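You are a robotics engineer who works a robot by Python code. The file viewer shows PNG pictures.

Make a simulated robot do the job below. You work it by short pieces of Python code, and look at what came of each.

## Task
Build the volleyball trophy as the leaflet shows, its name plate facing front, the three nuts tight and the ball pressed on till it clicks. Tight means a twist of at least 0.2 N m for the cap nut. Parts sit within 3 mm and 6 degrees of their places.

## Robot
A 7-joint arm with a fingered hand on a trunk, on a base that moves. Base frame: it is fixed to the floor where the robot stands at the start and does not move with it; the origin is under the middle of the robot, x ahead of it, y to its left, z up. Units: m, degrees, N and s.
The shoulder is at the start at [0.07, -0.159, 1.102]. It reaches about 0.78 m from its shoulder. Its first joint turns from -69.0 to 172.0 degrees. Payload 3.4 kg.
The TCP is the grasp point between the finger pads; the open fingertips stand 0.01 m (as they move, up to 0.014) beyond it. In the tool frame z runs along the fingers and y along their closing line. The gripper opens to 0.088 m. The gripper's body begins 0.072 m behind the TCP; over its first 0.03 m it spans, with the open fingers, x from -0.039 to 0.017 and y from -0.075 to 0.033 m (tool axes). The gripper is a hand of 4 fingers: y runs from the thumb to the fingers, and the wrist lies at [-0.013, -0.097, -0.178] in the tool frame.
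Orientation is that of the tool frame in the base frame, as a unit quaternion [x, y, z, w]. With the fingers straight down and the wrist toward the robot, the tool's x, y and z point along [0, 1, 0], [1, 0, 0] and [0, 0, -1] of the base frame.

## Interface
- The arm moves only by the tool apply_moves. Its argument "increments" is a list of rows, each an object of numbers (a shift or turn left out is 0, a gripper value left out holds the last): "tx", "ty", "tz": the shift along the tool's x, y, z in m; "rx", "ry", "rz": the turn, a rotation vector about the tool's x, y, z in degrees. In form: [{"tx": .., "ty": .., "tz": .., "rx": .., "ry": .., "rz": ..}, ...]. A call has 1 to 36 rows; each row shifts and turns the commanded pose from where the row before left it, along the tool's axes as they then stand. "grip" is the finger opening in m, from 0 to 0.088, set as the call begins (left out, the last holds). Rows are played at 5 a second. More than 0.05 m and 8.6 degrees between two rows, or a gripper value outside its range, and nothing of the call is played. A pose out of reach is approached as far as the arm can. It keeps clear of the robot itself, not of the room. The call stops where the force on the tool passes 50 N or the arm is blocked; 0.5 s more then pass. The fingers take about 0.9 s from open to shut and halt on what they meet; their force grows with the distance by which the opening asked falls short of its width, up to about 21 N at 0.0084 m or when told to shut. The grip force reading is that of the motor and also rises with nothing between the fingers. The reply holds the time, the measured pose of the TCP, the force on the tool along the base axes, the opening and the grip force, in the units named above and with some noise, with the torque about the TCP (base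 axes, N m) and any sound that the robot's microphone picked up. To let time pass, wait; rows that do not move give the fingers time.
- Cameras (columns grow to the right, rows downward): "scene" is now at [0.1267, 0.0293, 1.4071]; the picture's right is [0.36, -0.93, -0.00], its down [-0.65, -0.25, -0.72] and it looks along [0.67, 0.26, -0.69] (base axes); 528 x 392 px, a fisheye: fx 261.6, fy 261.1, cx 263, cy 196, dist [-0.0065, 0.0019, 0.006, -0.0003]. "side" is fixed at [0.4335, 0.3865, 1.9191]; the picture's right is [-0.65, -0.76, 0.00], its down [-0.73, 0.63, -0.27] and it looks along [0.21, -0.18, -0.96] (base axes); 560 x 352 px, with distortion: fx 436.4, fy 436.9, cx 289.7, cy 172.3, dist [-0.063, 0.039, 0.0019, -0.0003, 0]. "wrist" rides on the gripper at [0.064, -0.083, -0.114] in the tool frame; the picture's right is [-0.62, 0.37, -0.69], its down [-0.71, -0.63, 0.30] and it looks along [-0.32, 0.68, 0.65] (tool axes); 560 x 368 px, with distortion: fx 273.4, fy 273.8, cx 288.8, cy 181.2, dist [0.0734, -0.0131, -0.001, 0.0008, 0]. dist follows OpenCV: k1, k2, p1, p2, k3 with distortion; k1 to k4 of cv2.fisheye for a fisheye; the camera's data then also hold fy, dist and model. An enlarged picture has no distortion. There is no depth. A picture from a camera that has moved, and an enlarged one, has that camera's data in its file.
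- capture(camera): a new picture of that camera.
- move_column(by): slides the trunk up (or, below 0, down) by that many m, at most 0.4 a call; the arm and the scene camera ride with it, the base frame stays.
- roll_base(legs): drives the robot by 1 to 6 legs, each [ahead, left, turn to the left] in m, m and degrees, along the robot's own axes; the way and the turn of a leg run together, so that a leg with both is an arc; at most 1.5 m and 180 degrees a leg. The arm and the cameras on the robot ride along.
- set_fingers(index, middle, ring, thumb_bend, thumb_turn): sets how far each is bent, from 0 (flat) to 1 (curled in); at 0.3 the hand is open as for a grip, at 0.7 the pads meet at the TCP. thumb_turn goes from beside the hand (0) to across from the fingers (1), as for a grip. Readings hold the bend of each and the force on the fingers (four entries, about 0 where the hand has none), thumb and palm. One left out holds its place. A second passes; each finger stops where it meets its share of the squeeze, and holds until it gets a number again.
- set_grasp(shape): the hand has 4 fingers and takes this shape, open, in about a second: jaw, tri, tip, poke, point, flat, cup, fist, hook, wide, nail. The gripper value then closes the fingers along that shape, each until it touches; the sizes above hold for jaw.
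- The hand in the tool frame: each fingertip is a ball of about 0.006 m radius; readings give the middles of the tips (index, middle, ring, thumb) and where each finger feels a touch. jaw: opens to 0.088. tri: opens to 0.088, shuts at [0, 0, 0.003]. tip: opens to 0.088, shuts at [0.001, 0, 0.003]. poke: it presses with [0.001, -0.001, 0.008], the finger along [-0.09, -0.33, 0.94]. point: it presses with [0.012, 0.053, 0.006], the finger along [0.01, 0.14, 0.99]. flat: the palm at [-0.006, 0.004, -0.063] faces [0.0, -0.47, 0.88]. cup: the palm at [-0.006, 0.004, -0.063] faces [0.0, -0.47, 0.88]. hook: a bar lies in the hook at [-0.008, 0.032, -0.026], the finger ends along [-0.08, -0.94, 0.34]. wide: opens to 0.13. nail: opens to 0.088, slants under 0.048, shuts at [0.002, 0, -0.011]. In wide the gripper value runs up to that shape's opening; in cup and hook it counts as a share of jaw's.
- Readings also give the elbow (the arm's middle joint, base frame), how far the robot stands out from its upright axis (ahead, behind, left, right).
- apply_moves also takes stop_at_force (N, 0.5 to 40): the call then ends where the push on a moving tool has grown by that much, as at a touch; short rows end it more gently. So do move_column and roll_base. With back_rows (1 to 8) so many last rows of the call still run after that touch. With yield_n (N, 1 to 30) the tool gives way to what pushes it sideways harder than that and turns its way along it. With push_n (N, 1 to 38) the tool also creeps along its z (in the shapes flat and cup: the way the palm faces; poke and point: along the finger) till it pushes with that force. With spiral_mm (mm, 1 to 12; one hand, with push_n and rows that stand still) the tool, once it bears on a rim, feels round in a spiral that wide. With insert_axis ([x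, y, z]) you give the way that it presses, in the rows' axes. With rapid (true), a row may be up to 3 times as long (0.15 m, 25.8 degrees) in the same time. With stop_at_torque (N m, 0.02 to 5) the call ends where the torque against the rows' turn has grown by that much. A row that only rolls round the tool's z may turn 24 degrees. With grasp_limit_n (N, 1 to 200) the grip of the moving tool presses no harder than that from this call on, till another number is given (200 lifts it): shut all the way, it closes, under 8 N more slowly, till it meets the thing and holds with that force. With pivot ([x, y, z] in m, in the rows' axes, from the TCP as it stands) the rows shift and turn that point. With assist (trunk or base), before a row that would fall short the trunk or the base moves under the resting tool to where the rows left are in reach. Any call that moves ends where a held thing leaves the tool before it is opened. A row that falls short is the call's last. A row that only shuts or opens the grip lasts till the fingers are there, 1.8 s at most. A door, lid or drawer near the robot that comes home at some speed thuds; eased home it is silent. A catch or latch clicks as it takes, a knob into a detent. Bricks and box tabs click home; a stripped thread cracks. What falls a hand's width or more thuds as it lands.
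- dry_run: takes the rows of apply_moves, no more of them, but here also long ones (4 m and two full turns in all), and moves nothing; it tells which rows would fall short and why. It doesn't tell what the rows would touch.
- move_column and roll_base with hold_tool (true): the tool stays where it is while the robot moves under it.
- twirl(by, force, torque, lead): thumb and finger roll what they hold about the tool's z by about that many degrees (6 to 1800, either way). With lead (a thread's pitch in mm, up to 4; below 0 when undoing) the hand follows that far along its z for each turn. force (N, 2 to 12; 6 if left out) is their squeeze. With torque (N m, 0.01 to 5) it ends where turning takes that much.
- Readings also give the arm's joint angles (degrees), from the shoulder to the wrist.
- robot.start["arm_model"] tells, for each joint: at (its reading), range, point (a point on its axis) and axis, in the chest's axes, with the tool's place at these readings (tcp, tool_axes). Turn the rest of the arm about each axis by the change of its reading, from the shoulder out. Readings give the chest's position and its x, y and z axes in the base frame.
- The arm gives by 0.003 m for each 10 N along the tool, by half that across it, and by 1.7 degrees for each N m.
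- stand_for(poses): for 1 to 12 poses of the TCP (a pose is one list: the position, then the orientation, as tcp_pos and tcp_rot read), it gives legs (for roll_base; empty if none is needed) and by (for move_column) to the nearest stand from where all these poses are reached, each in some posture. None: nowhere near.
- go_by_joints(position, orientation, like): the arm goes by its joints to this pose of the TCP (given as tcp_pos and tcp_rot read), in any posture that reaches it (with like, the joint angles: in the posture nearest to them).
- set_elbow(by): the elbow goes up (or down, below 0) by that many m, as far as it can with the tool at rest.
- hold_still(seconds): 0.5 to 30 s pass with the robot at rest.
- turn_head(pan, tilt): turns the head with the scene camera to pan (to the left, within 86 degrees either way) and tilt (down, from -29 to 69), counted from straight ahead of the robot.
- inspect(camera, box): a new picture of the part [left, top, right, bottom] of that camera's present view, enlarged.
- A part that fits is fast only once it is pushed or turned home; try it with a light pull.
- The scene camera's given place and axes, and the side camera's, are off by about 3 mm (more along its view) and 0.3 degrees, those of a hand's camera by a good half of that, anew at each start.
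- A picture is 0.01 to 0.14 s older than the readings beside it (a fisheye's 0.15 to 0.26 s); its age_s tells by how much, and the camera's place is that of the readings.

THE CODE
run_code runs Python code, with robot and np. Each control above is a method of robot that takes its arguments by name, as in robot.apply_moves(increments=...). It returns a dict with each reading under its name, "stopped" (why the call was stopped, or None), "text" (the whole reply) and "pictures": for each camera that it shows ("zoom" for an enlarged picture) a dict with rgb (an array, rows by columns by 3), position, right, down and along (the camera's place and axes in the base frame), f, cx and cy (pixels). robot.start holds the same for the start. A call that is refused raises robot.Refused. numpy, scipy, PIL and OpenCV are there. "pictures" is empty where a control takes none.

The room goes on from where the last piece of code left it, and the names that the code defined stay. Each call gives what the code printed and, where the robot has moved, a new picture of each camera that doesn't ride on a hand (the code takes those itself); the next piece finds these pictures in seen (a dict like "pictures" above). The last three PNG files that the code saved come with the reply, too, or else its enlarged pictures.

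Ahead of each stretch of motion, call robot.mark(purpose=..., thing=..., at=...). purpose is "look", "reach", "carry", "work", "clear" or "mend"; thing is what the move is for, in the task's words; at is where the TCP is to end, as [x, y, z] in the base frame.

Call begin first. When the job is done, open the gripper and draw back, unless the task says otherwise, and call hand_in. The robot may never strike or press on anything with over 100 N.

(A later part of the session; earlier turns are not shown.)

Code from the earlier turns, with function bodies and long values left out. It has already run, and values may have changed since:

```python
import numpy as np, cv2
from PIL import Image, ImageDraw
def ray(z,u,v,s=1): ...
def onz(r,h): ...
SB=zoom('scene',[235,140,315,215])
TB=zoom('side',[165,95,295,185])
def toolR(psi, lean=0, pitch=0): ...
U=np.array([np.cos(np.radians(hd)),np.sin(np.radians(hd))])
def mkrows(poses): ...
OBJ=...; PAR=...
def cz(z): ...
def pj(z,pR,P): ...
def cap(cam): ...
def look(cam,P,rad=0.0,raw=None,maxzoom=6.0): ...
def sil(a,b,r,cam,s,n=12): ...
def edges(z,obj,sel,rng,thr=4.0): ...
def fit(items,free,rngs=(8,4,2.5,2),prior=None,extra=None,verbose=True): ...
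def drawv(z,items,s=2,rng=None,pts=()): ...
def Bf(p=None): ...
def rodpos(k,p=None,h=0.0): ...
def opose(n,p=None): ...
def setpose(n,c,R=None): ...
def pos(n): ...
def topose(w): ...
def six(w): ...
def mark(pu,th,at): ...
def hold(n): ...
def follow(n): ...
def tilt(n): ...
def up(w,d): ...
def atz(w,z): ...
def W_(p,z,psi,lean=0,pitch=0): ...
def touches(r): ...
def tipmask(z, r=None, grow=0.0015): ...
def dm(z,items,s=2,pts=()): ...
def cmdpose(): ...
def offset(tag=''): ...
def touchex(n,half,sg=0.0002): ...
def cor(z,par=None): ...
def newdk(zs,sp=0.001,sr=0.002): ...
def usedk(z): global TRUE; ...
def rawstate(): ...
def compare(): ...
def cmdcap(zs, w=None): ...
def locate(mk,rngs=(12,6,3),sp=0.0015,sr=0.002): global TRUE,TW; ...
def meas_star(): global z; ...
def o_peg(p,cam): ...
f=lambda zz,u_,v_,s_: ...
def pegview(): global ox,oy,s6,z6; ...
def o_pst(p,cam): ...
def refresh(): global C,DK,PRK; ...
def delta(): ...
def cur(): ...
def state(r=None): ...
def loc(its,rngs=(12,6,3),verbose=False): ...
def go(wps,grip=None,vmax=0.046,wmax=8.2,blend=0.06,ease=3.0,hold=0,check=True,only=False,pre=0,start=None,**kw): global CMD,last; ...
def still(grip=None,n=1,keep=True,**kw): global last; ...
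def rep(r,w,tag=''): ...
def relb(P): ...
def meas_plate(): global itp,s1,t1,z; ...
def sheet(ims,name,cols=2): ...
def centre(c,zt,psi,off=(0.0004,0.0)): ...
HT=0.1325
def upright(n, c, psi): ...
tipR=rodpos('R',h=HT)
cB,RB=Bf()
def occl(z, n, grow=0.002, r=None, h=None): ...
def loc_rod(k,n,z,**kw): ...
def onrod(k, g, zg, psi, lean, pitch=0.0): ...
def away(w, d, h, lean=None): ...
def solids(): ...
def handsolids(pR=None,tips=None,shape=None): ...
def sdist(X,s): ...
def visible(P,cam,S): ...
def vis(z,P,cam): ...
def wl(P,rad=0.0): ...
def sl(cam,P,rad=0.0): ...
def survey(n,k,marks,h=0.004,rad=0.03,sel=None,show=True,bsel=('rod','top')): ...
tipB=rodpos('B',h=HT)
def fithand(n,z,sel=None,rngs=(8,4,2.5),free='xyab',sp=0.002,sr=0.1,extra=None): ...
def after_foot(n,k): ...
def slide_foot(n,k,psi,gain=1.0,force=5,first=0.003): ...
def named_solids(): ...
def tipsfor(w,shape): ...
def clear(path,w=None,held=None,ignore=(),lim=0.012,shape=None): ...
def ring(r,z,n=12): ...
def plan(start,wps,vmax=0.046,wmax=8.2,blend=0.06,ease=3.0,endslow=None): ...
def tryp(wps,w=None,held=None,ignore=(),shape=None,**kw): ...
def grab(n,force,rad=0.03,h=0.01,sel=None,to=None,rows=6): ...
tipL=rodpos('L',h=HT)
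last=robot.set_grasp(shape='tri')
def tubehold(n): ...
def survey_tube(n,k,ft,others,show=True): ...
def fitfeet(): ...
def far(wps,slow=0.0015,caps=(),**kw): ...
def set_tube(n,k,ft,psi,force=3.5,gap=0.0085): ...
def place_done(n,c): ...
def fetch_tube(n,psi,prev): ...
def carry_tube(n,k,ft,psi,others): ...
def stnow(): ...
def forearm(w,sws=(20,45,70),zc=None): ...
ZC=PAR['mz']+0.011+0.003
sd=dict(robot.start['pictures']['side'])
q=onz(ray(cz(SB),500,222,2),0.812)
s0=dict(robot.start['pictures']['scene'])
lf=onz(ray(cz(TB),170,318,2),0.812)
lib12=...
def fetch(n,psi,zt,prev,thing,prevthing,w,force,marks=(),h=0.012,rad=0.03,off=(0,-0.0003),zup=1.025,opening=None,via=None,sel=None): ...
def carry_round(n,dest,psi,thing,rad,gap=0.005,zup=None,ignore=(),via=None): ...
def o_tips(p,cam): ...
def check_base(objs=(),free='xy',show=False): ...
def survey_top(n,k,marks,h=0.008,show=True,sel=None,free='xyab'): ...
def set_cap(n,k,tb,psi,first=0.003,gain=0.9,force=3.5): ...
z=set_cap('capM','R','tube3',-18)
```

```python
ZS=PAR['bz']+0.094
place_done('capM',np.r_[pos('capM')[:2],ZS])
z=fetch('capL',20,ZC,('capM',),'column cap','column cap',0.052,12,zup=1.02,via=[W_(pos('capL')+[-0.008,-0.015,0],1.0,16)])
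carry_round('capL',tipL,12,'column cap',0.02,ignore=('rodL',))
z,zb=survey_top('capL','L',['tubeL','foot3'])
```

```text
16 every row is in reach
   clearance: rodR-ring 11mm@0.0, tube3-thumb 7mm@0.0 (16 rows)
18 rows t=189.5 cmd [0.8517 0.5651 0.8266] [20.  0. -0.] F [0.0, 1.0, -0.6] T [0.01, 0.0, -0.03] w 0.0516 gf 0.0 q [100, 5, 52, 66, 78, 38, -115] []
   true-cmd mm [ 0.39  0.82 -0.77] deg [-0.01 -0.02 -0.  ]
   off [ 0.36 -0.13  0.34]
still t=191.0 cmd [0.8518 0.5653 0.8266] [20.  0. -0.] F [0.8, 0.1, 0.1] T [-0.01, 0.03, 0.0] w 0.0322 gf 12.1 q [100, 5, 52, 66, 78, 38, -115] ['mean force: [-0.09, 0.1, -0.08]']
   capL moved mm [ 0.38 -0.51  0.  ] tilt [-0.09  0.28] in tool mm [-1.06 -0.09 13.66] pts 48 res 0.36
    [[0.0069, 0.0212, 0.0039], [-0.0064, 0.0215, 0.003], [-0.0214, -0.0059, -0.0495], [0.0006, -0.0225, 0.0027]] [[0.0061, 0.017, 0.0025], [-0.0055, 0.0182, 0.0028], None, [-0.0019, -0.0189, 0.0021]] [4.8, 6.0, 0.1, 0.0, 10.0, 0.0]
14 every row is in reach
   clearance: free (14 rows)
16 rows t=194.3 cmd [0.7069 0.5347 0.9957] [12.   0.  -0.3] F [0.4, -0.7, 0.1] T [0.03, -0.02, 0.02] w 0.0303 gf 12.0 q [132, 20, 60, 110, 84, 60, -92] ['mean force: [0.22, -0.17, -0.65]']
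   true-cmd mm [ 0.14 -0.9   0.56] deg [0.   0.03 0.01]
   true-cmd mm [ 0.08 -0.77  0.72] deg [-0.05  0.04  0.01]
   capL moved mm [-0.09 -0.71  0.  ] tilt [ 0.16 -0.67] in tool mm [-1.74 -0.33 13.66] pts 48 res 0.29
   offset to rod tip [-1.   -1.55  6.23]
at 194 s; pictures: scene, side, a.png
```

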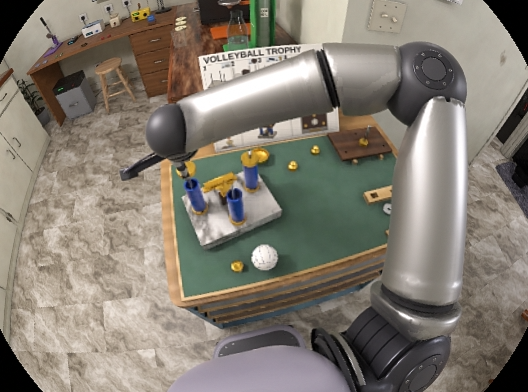

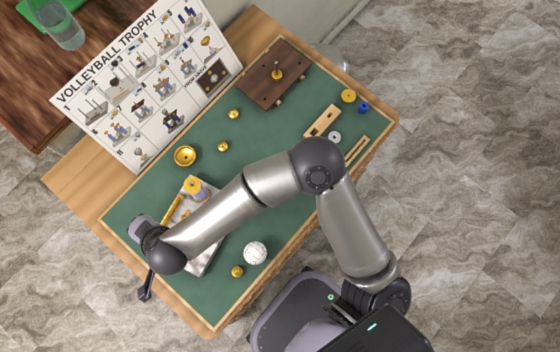

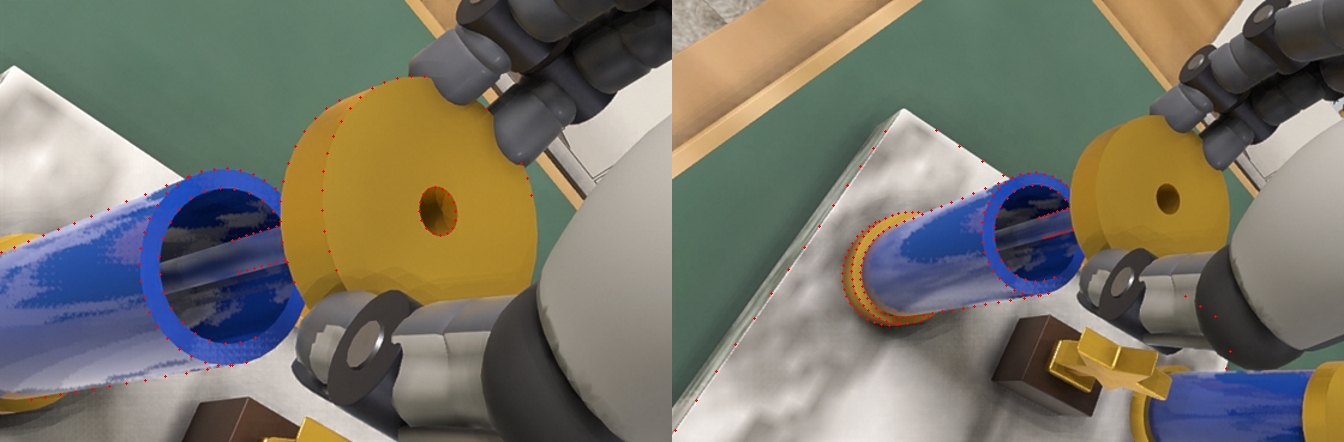

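```python
def second(n,k,z,marks,cam='scene',show=True,sel=None,free='xyzab'):
    tip=rodpos(k,h=HT);s1=sl(cam,pos(n)+[0,0,-.02],0.01);prs=newdk([s1],0.0008,0.0004)
    fit([(s1,'base',['top']),(s1,'rods',None)]+[(s1,m,None) for m in marks],list(prs),rngs=(4,2.5),prior=prs,verbose=False)
    s1['hand']=True;fithand(n,[z,s1],sel,free=free,rngs=(4,2.5));print('   two views: offset to rod tip',relb(pos(n)-tip),'second view pts',edges(s1,n,sel,3)[0].sum())
    if show:
        u=pj(s1,cor(s1),pos(n)[None])[0]*3.5
        sheet([drawv(z,[(z,n,sel)],1.2),drawv(s1,[(s1,n,sel),(s1,marks[0],None),(s1,'rods',None)],3.5).crop((int(u[0]-250),int(u[1]-200),int(u[0]+250),int(u[1]+240)))],'a.png')
    return s1
s1=second('capL','L',z,['tubeL','foot3']);print(last['fingertips'],touches(last))
```

```text
capL moved mm [-1.38  0.07  1.4 ] tilt [-1.21  0.85] in tool mm [-1.39 -1.66 12.25] pts 48 res 0.50
   two views: offset to rod tip [-2.26 -0.98  7.63] second view pts 22
[[0.007, 0.0199, 0.003], [-0.0064, 0.0215, 0.003], [-0.0204, -0.0032, -0.0558], [0.0004, -0.0228, 0.0031]] [[0.0058, 0.0169, 0.0033], [-0.0062, 0.0169, 0.0032], None, [-0.0025, -0.0194, 0.0029]]
at 194 s; pictures: a.png
```

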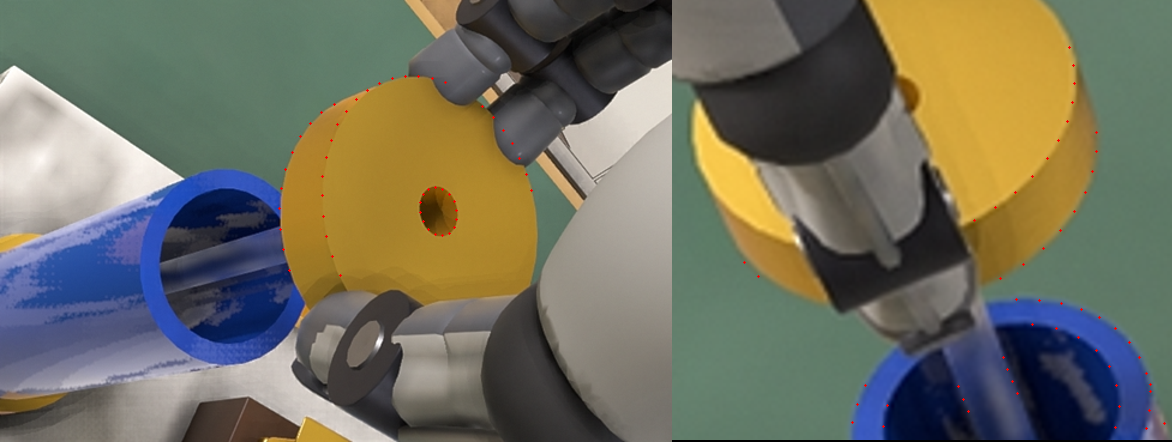

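```python
setpose('capL',tipL+RB@[-0.0015,-0.00135,0.0068],np.eye(3));hold('capL')
z=set_cap('capL','L','tubeL',12,gain=0.78)
```

```text
17 rows t=198.1 cmd [0.7071 0.5362 0.9496] [12.   0.  -0.3] F [-0.4, 0.7, 3.4] T [0.02, 0.0, 0.0] w 0.0301 gf 12.2 q [128, 17, 56, 111, 77, 57, -85] []
   true-cmd mm [ 0.89 -0.41  0.03] deg [-0.05  0.02  0.01]
   true-cmd mm [ 0.79 -0.43 -0.05] deg [-0.09  0.04  0.01]
   capL moved mm [-0.11  0.21  0.  ] tilt [0.44 0.31] in tool mm [-1.41 -0.92 13.08] pts 38 res 0.30
   offset to rod tip [ -0.08   0.21 -40.03]
   above seat mm -1.5 to tube [1.06 0.45]
at 198 s; pictures: scene, side, a.png
```

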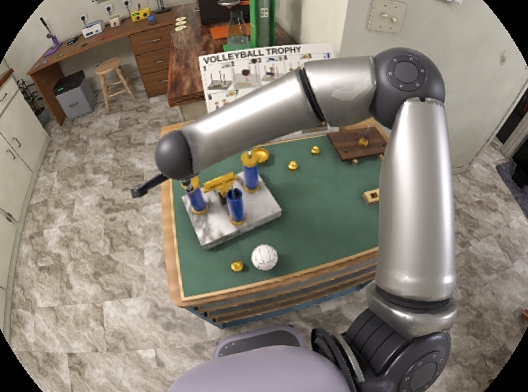

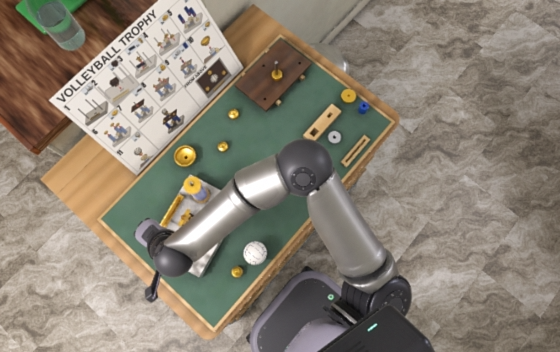

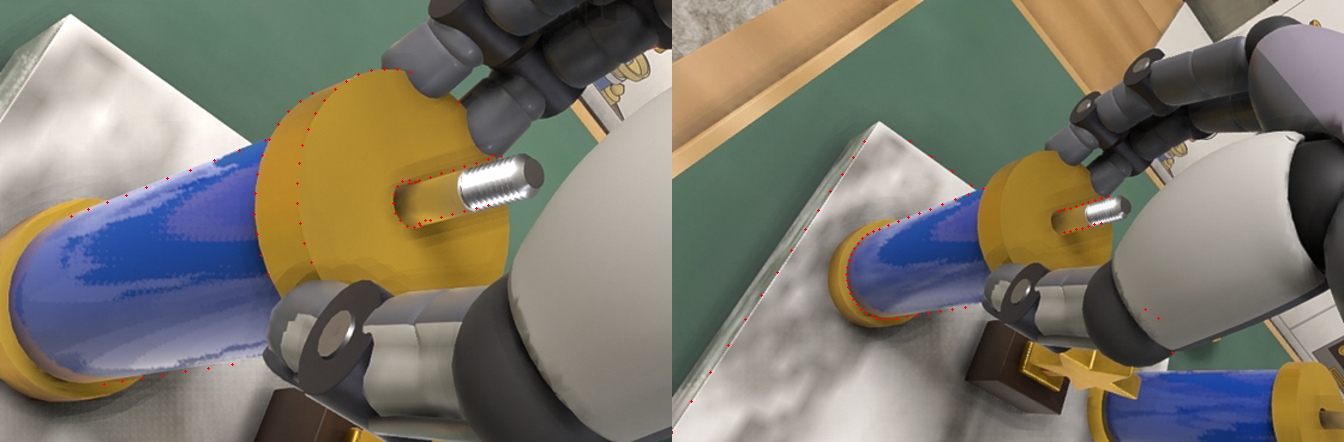

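```python
place_done('capL',np.r_[pos('capL')[:2],ZS])
z=fetch('capR',-50,ZC,('capL',),'column cap','column cap',0.052,12,zup=1.025,marks=('spacer',),via=[[0.735,0.36,1.025,-15],[0.73,-0.04,0.96,-47]])
carry_round('capR',tipB,-40,'column cap',0.02,ignore=('rodB',))
z,zb=survey_top('capR','B',['tube2','foot2'])
```

```text
24 every row is in reach
   clearance: rodL-ring 9mm@0.0, tubeL-thumb 6mm@0.0 (24 rows)
26 rows t=205.1 cmd [ 0.7251 -0.0744  0.8266] [-50.   0.  -0.] F [0.3, 0.2, -0.6] T [-0.01, 0.02, 0.01] w 0.0526 gf 0.0 q [148, 106, 27, 93, 44, 65, -116] []
   true-cmd mm [0.36 1.2  0.91] deg [ 0.03 -0.04 -0.09]
   off [ 0.39 -0.7  -1.33]
7 rows t=207.0 cmd [ 0.7253 -0.0751  0.8256] [-49.9  -0.   -0. ] F [0.6, -0.5, 0.0] T [0.03, 0.0, -0.02] w 0.0318 gf 11.9 q [148, 105, 27, 92, 44, 65, -116] ['mean force: [-0.07, 0.13, -0.11]']
   capR moved mm [-1.1  -0.92  0.  ] tilt [-0.79  0.2 ] in tool mm [-1.53 -0.34 14.33] pts 48 res 0.34
    [[0.0064, 0.0211, 0.0031], [-0.0066, 0.0207, 0.0028], [-0.0214, -0.0056, -0.0522], [0.0001, -0.0239, 0.0024]] [[0.0046, 0.0179, 0.0027], [-0.0066, 0.0161, 0.0033], None, [0.0004, -0.0198, 0.0012]] [5.2, 6.0, 0.0, 0.1, 11.3, 0.1]
22 every row is in reach
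   clearance: free (22 rows)
24 rows t=212.1 cmd [0.6696 0.4418 0.9965] [-40.    0.6   0.5] F [-0.3, -0.7, -0.3] T [0.02, -0.04, -0.01] w 0.0314 gf 11.9 q [130, 24, 64, 117, 92, 93, -47] ['mean force: [0.43, -0.05, -0.67]']
   true-cmd mm [1.09 0.84 0.02] deg [ 0.03  0.07 -0.01]
   true-cmd mm [1.17 0.82 0.01] deg [ 0.02  0.09 -0.01]
   capR moved mm [ 0.3  -0.49  0.  ] tilt [ 0.19 -0.09] in tool mm [-1.71  0.21 14.32] pts 47 res 0.38
   offset to rod tip [ 0.79 -0.34  5.61]
at 212 s; pictures: scene, side, a.png
```

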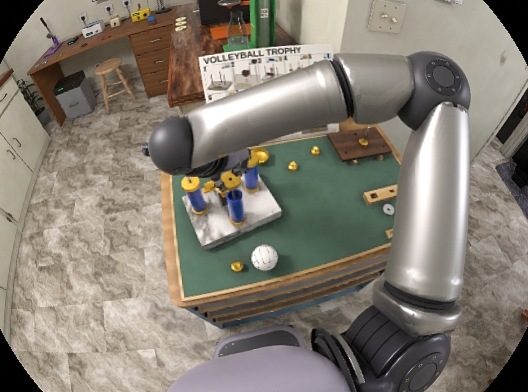

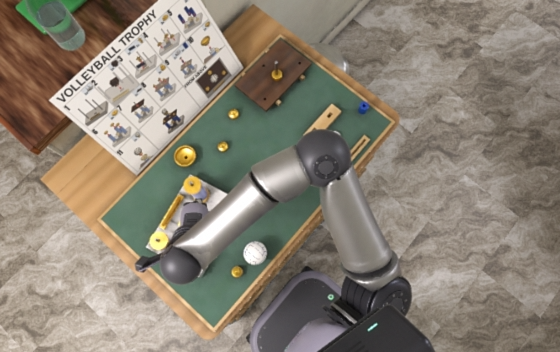

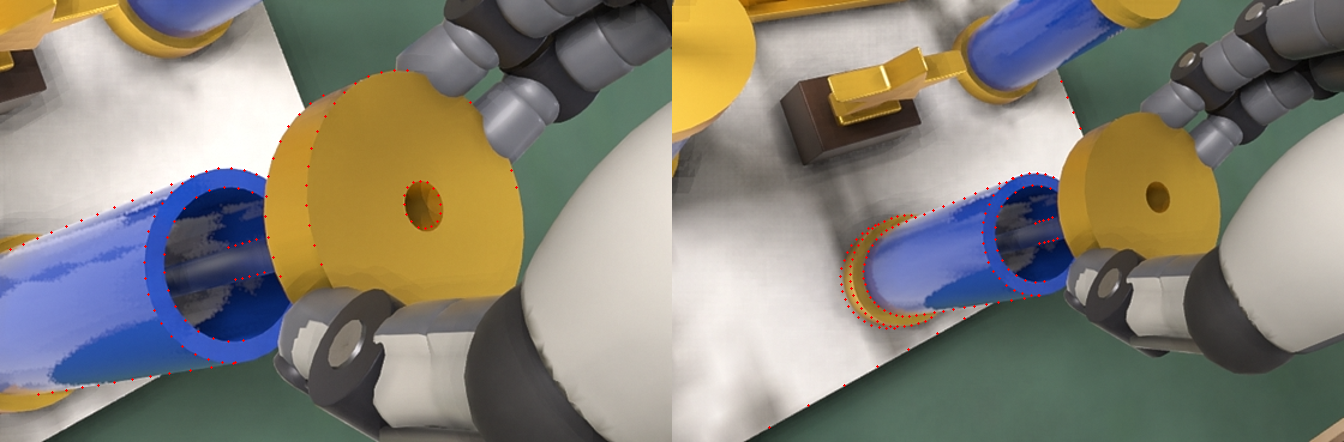

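```python
s1=second('capR','B',z,['tube2','foot2'])
print(last['fingertips'],touches(last))
```

```text
capR moved mm [-0.99  1.78  2.13] tilt [0.8  1.11] in tool mm [-0.96 -1.71 12.22] pts 49 res 0.30
   two views: offset to rod tip [0.53 1.68 7.74] second view pts 36
[[0.0069, 0.0208, 0.003], [-0.0066, 0.0207, 0.0028], [-0.0222, -0.004, -0.0552], [0.0001, -0.0239, 0.0024]] [[0.0053, 0.0183, 0.0027], [-0.0069, 0.0168, 0.0031], None, [-0.0003, -0.0203, 0.0023]]
at 212 s; pictures: a.png
```

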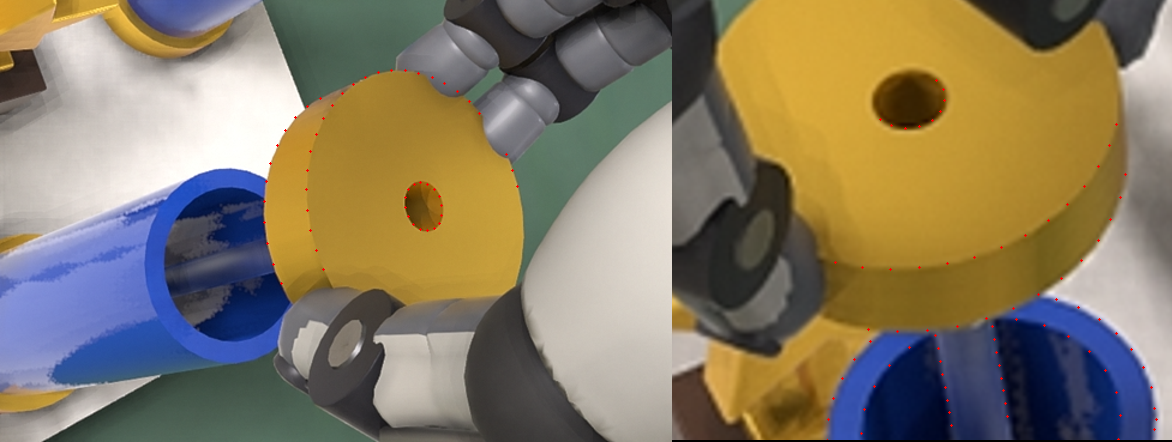

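```python
setpose('capR',tipB+RB@[0.0004,0.0017,0.0072],np.eye(3));hold('capR')
z=set_cap('capR','B','tube2',-40,gain=1.0)
```

```text
17 rows t=215.7 cmd [0.6702 0.4397 0.9493] [-40.    0.6   0.5] F [0.6, 0.7, 2.8] T [-0.07, -0.02, -0.02] w 0.0318 gf 12.0 q [125, 22, 60, 119, 87, 89, -42] []
   true-cmd mm [ 0.86 -0.01  0.24] deg [-0.03  0.05 -0.  ]
   true-cmd mm [1.   0.04 0.32] deg [-0.04  0.1  -0.  ]
   capR moved mm [ 0.54 -0.35  0.  ] tilt [ 0.82 -0.11] in tool mm [-1.   -1.14 12.76] pts 39 res 0.29
   offset to rod tip [  0.13  -1.67 -39.62]
   above seat mm -1.1 to tube [ 0.23 -0.52]
at 216 s; pictures: scene, side, a.png
```

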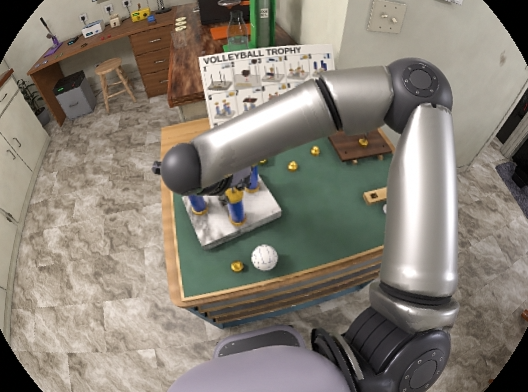

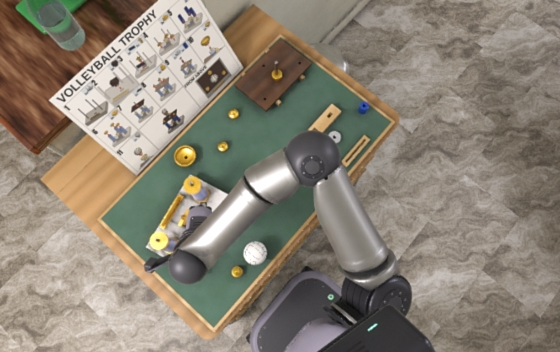

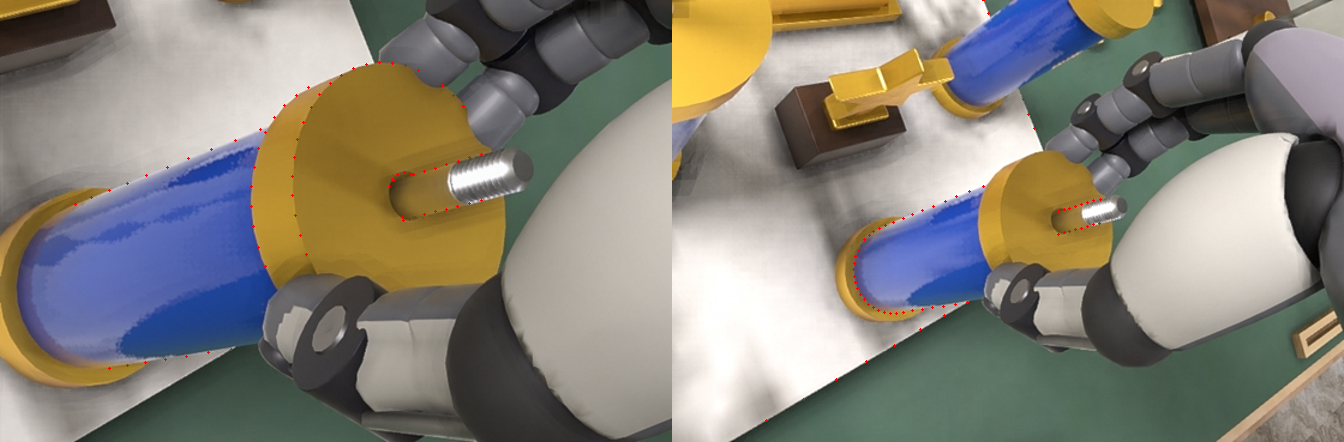

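```python
import os
a=cap('scene');b=cap('side');c=cap('wrist')
sheet([Image.fromarray(a['rgb']).resize((792,588),Image.BICUBIC),Image.fromarray(b['rgb']).resize((800,503),Image.BICUBIC)],'a.png')
Image.fromarray(c['rgb']).resize((1120,736),Image.BICUBIC).save('b.png')
print(sorted(os.listdir('pics'))[-10:])
```

```text
['979_zoom.json', '979_zoom.png', '980_scene.json', '980_scene.png', '980_side.json', '980_side.png', '994_wrist.json', '994_wrist.png', '995_zoom.json', '995_zoom.png']
at 216 s; pictures: a.png, b.png
```

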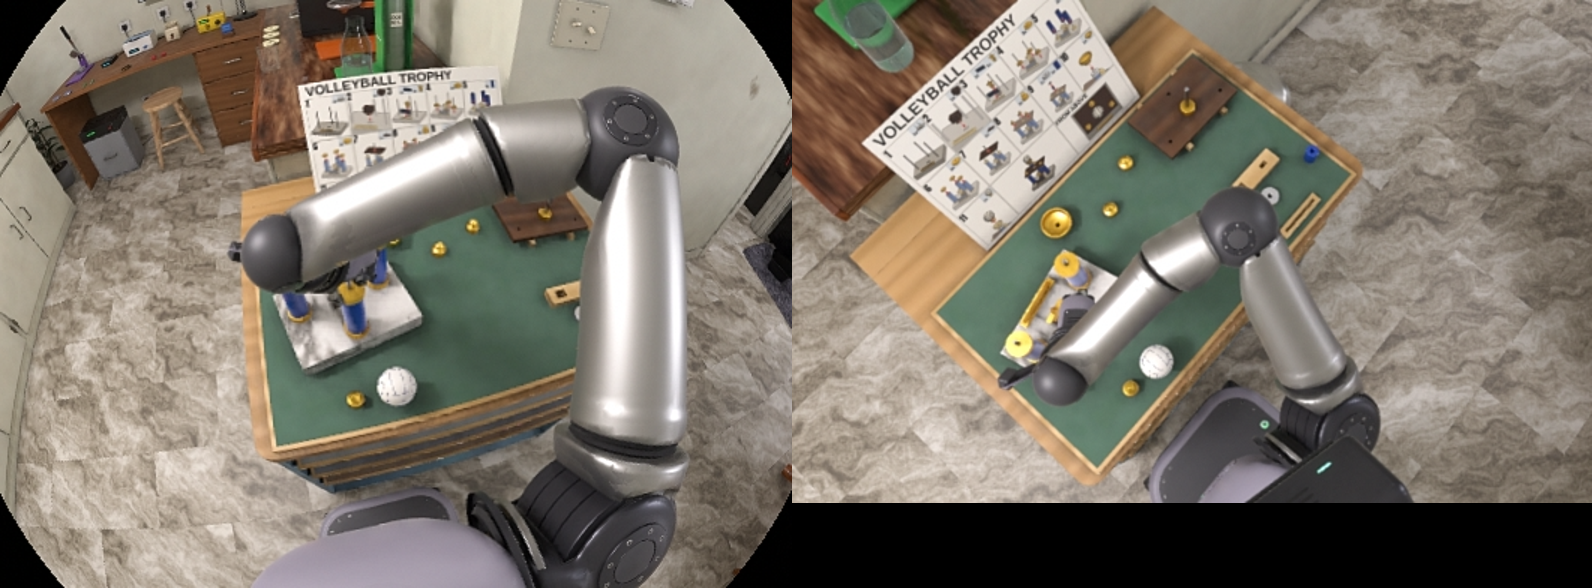

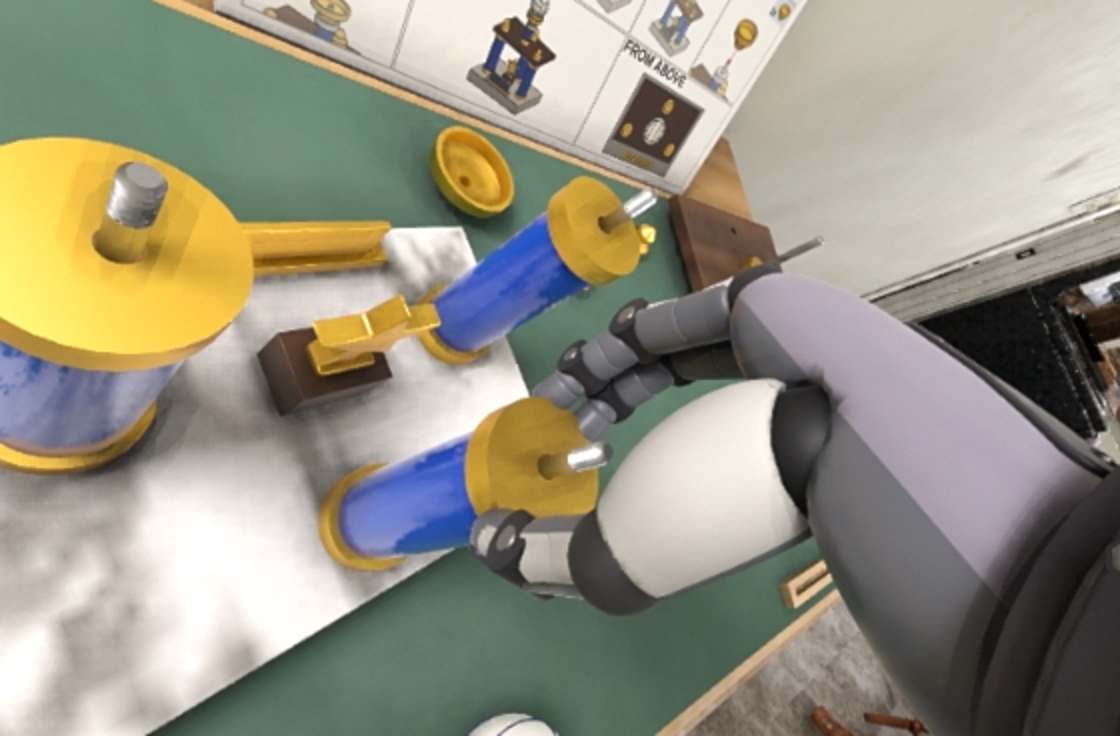

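```python
def zz(cam,box):
    z=robot.inspect(camera=cam,box=box)['pictures']['zoom'];z['kind']=cam;return z
ims=[Image.fromarray(zz('side',b)['rgb']) for b in ([100,80,195,140],[160,40,255,100],[100,105,195,165])]
ims=[i.resize((800,int(800*i.height/i.width)),Image.BICUBIC) for i in ims]
t=sl('side',pos('deck')+[0,0,.02],0.11);t['hand']=False
ims.append(drawv(t,[(t,'deck',None)],800/560))
sheet(ims,'a.png')
ims=[Image.fromarray(zz('wrist',b)['rgb']) for b in ([210,0,400,125],[280,0,410,110])]
ims=[i.resize((800,int(800*i.height/i.width)),Image.BICUBIC) for i in ims]
sheet(ims,'b.png')
```

```text
at 216 s; pictures: a.png, b.png
```

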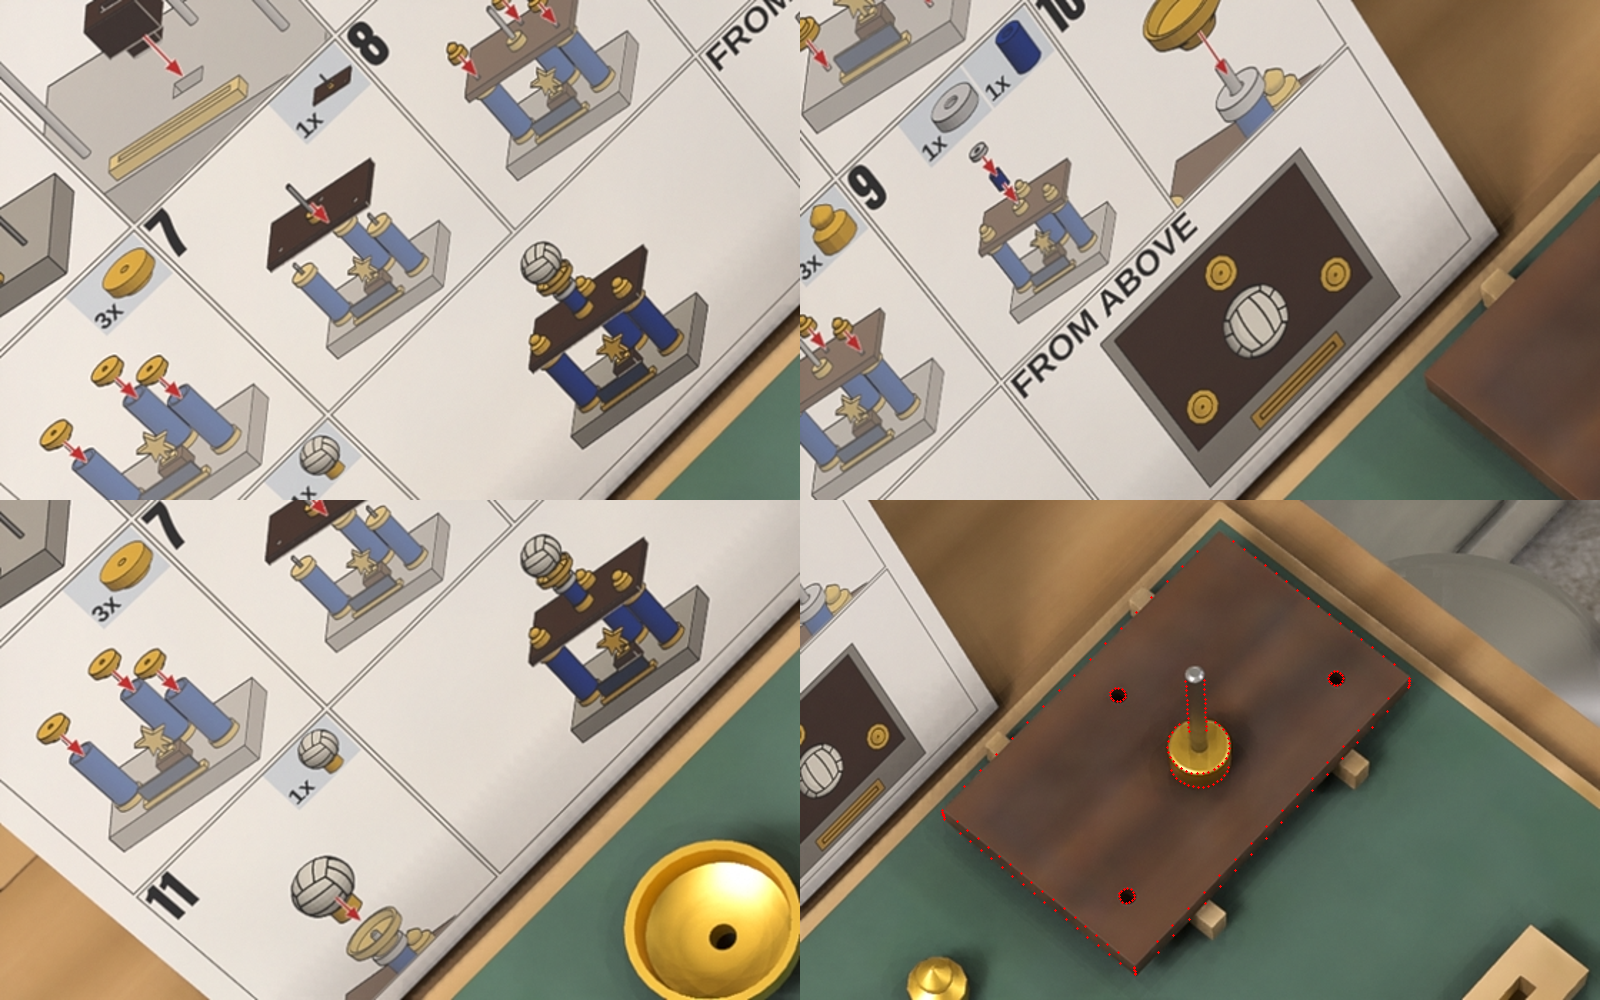

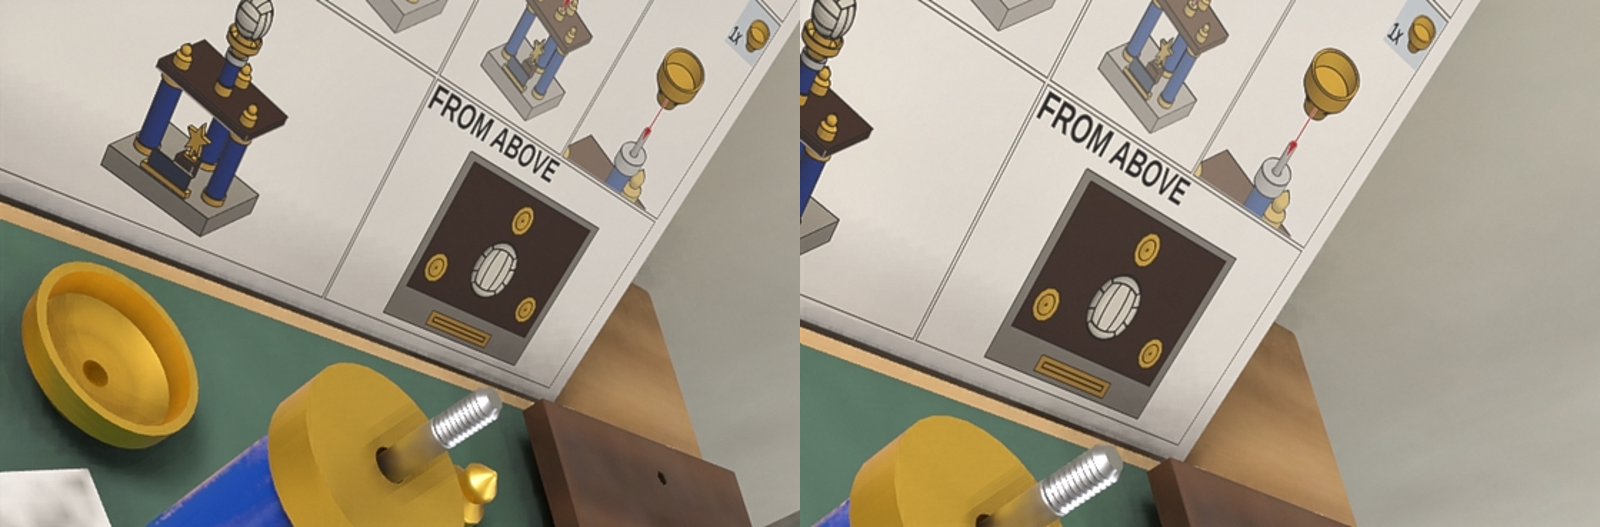

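```python
c,Rk=opose('deck');top=c+[0,0,PAR['d_h']]
vs=[sl('side',top+[0,0,.04],0.02),sl('scene',top+[0,0,.04],0.02),wl(top+[0,0,.04],0.02)]
ims=[]
for v in vs:
    v['hand']=False
    im=drawv(v,[(v,'deck',['boss','rod'])],2.5,pts=[top+[0,0,h] for h in (.07,.077,.084)])
    u=pj(v,cor(v),(top+[0,0,.04])[None])[0]*2.5
    ims.append(im.crop((int(u[0]-260),int(u[1]-300),int(u[0]+260),int(u[1]+300))))
sheet(ims,'a.png',3)
```

```text
at 216 s; pictures: a.png
```

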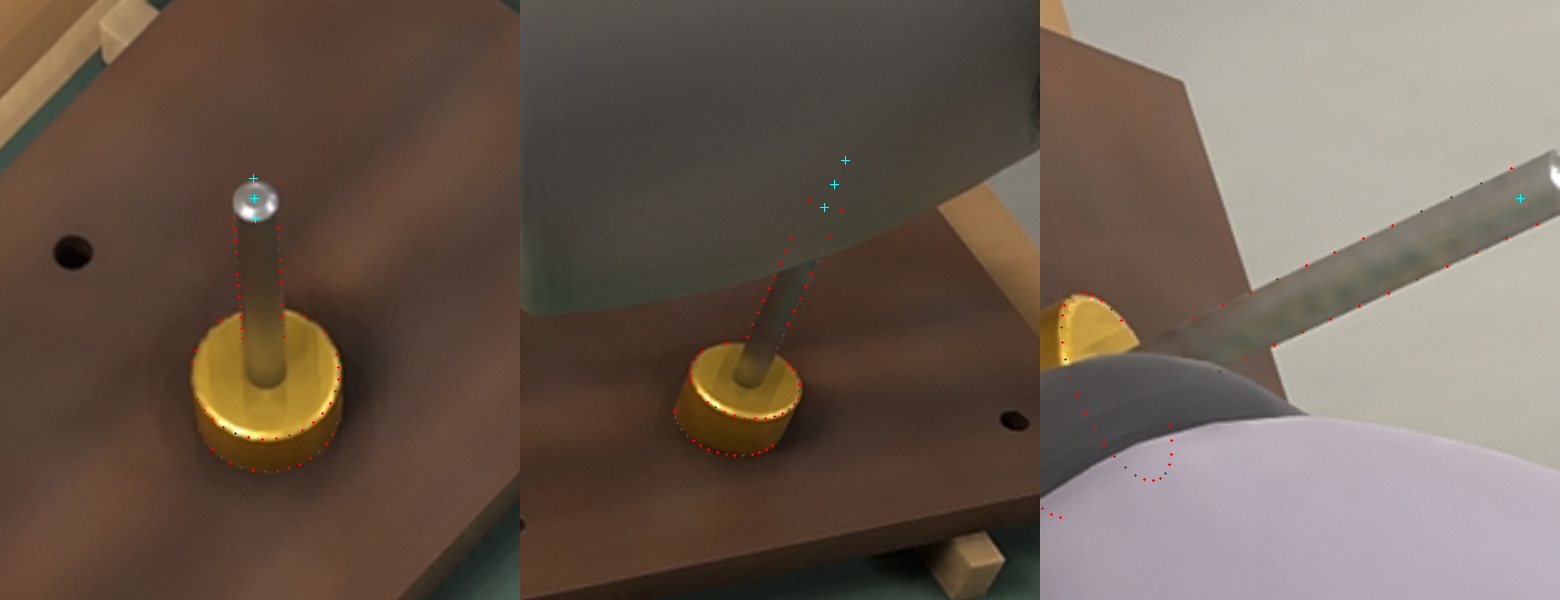

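```python
p,R=cur()
z=wl(p+R@[0,0,-.045],0.055)
pts=[p+R@[0,0,-k] for k in np.arange(0,0.081,0.01)]
im=drawv(z,[],2.5,pts=pts);d=ImageDraw.Draw(im)
def mk(q,col):
    u=(pj(z,cor(z),(p+R@q)[None])[0]+.5)*2.5-.5;d.ellipse([u[0]-3,u[1]-3,u[0]+3,u[1]+3],fill=col)
mk([-.006,.004,-.063],'red')
for s in np.arange(-.02,.031,.005):
    for x,col in ((0,'yellow'),(.012,'lime'),(-.02,'magenta')): mk(np.array([x,.004,-.063])+s*np.array([0,.88,.47]),col)
im.save('a.png')
print(robot.start.keys())
```

```text
dict_keys(['stopped', 'text', 'time', 'tcp_pos', 'tcp_rot', 'contact_force', 'ft_torque', 'gripper_width', 'finger_force', 'shape', 'bend', 'finger forces', 'fingertips', 'joint angles', 'elbow', 'trunk travel left (down, up)', 'robot x, y, heading', 'stands out', 'chest position', 'chest axes', 'head pan, tilt', 'pictures', 'arm_model'])
at 216 s; pictures: a.png
```

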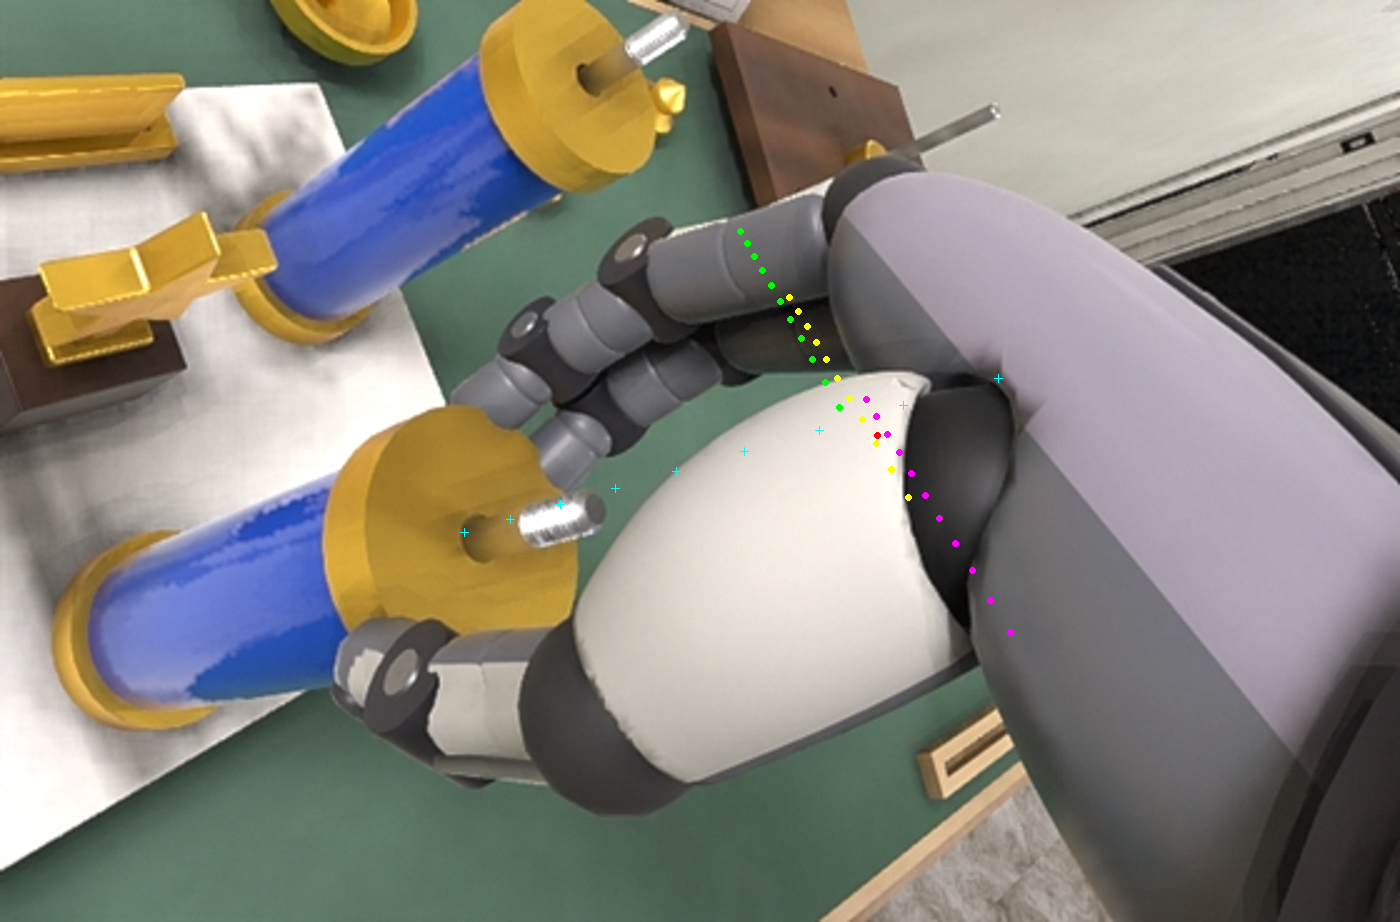

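```python
place_done('capR',np.r_[pos('capR')[:2],ZS])
mark('clear','third cap',up(C,0.1))
still(grip=0.054)
last=robot.move_column(by=0.1);refresh();rep(last,C,'column');print(stnow(),last['trunk travel left (down, up)'],last['fingertips'])
```

```text
still t=217.0 cmd [0.6701 0.4396 0.9493] [-40.    0.6   0.5] F [0.5, 0.1, -0.1] T [0.03, 0.04, 0.0] w 0.0527 gf 0.0 q [125, 22, 60, 119, 87, 89, -42] ['mean force: [-0.09, -0.15, 0.94]']
column t=218.9 cmd [0.6703 0.4403 1.0491] [-40.    0.6   0.5] F [-0.3, 0.6, 0.7] T [0.01, -0.01, 0.02] w 0.053 gf 0.1 q [125, 22, 60, 119, 87, 89, -42] []
(0.2373, 0.413, np.float64(8.975307565153182), 1.2048) [-0.826, 0.014] [[0.0077, 0.0323, 0.0031], [-0.0074, 0.0338, 0.0026], [-0.021, -0.0064, -0.0463], [-0.0003, -0.0342, 0.0015]]
at 219 s; pictures: scene, side
```

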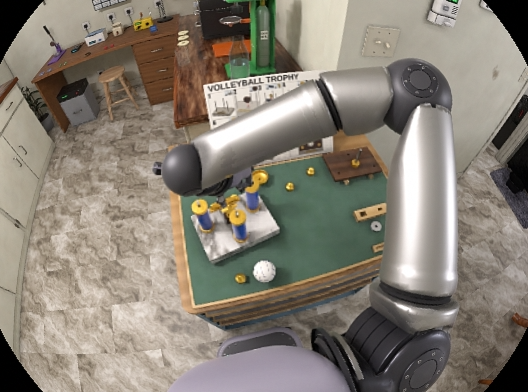

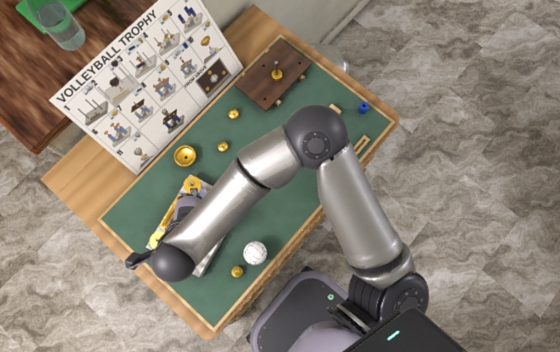

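```python
t=sl('side',pos('deck')+[0,0,.02],0.11);s=sl('scene',pos('deck')+[0,0,.02],0.11);t['hand']=s['hand']=False
pr=newdk([s],0.001,0.001)
sv=dict(PAR)
fit([(t,'deck',None),(s,'deck',None)],['deckx','decky','deckh']+list(pr),rngs=(4,2.5),prior=pr)
print(np.round([PAR[k]-sv[k] for k in ['deckx','decky','deckh']],4))
def bossgrip(c,psi,lean=12,pitch=1,h=0.0086):
    R=toolR(psi,lean,pitch);q=np.array(c)+[0,0,PAR['d_h']+h];return np.r_[q-R@[0,-0.0005,0.003],psi,lean,pitch]
cB,RB=Bf();dest=cB+RB@[PAR['ra']-PAR['d_ra'],0,0.110];turn=np.degrees(PAR['bh']-PAR['deckh']);print(dest,turn)
def dryw(wps,start=None,n=3):
    W=[C if start is None else start]+[six(w) for w in wps];P=[W[0]]
    for a,b in zip(W[:-1],W[1:]): P+=list(np.linspace(a,b,n+1)[1:])
    r=robot.dry_run(increments=mkrows([topose(w) for w in P]));return r['text'].split('\nfingertips')[0]
for psi in (5,-10,-25,-40):
  for lean in (12,):
    wg=bossgrip(pos('deck'),psi,lean);wt=bossgrip(dest,psi+turn,lean)
    mid=(wg+wt)/2;mid[:3]=[.74,.22,1.0]
    print(psi,lean,dryw([atz(wg,.98),wg,up(wg,.06),mid,up(wt,.045),wt]))
    forearm(wg);forearm(wt)
```

```text
side/deck:215,0.13 scene/deck:222,0.14
deckx=0.8930(0.04) decky=0.0410(0.04) deckh=3.2911(0.55) e85_0=0.0002(0.23) e85_1=0.0004(0.15) e85_2=0.0004(0.30) e85_3=-0.0003(0.41) e85_4=-0.0002(0.46) e85_5=0.0002(0.42)
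[-0.      0.      0.0001]
[0.7153 0.4598 0.954 ] -166.9472869068384
5 12 would fall short: row 6 (row 6: the arm is stretched; short by 0.017 m and 0.0 degrees; another posture of the arm reaches the last pose; with assist the robot looks for a place from which the rows are in reach)
   out of reach 0.582
   wrist dist 0.533 forearm ['20:rodL 150', '45:rodL 150', '70:rodL 150']
-10 12 every row is in reach
   wrist dist 0.560 forearm ['20:deckrod 108', '45:deckrod 108', '70:deckrod 108']
   wrist dist 0.538 forearm ['20:leaflet 142', '45:leaflet 142', '70:leaflet 142']
-25 12 every row is in reach
   wrist dist 0.544 forearm ['20:deckrod 108', '45:deckrod 108', '70:deckrod 108']
   wrist dist 0.537 forearm ['20:leaflet 135', '45:leaflet 135', '70:leaflet 135']
-40 12 every row is in reach
   wrist dist 0.534 forearm ['20:deckrod 108', '45:deckrod 108', '70:deckrod 108']
   wrist dist 0.530 forearm ['20:leaflet 135', '45:leaflet 135', '70:leaflet 135']
at 219 s; pictures: scene, side, 1800_zoom.png, 1802_zoom.png
```

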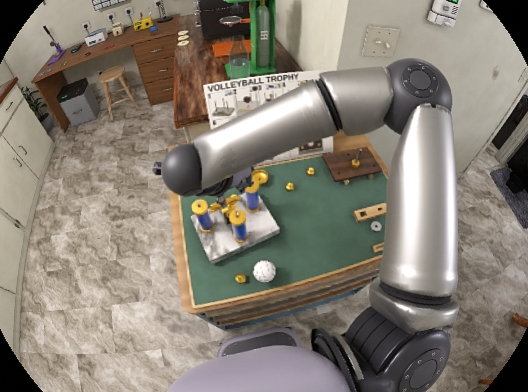

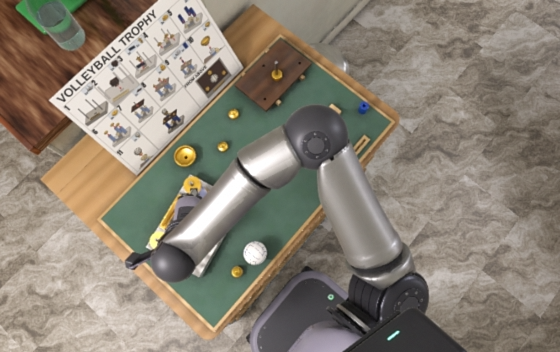

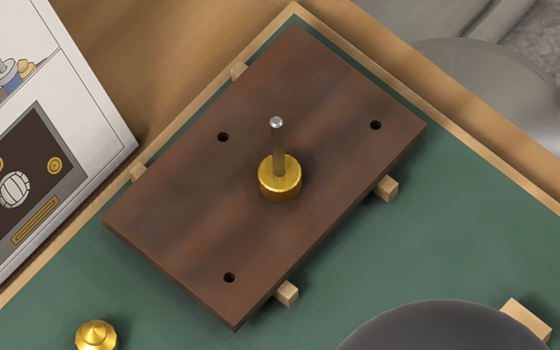

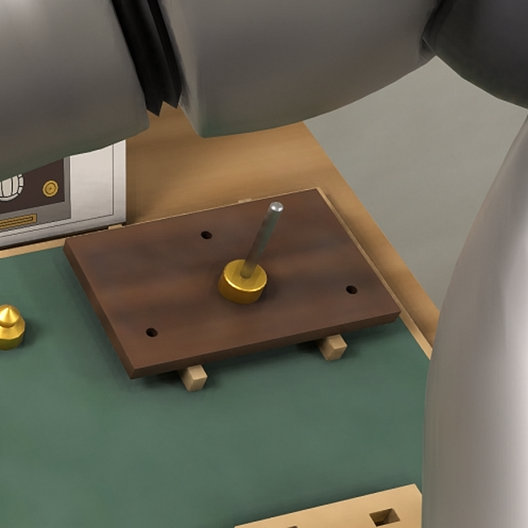

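```python
wg=bossgrip(pos('deck'),-25,12,1);print(wg)
a=atz(wg,0.975);a[:2]+=0.03*(C-wg)[:2]
wp=[a,up(wg,0.07),up(wg,0.008)];kw=dict(blend=[0.08,0.02],slow=0.003)
res=clear(far(wp,only=True,**kw),0.052,lim=0.02)
```

```text
[  0.8932   0.0402   0.849  -25.      12.       1.    ]
17 every row is in reach
   clearance: deck-middle 7mm@17.0, boss-thumb 11mm@17.0, deckrod-palm 1mm@17.0 (17 rows)
at 219 s; pictures: scene, side
```

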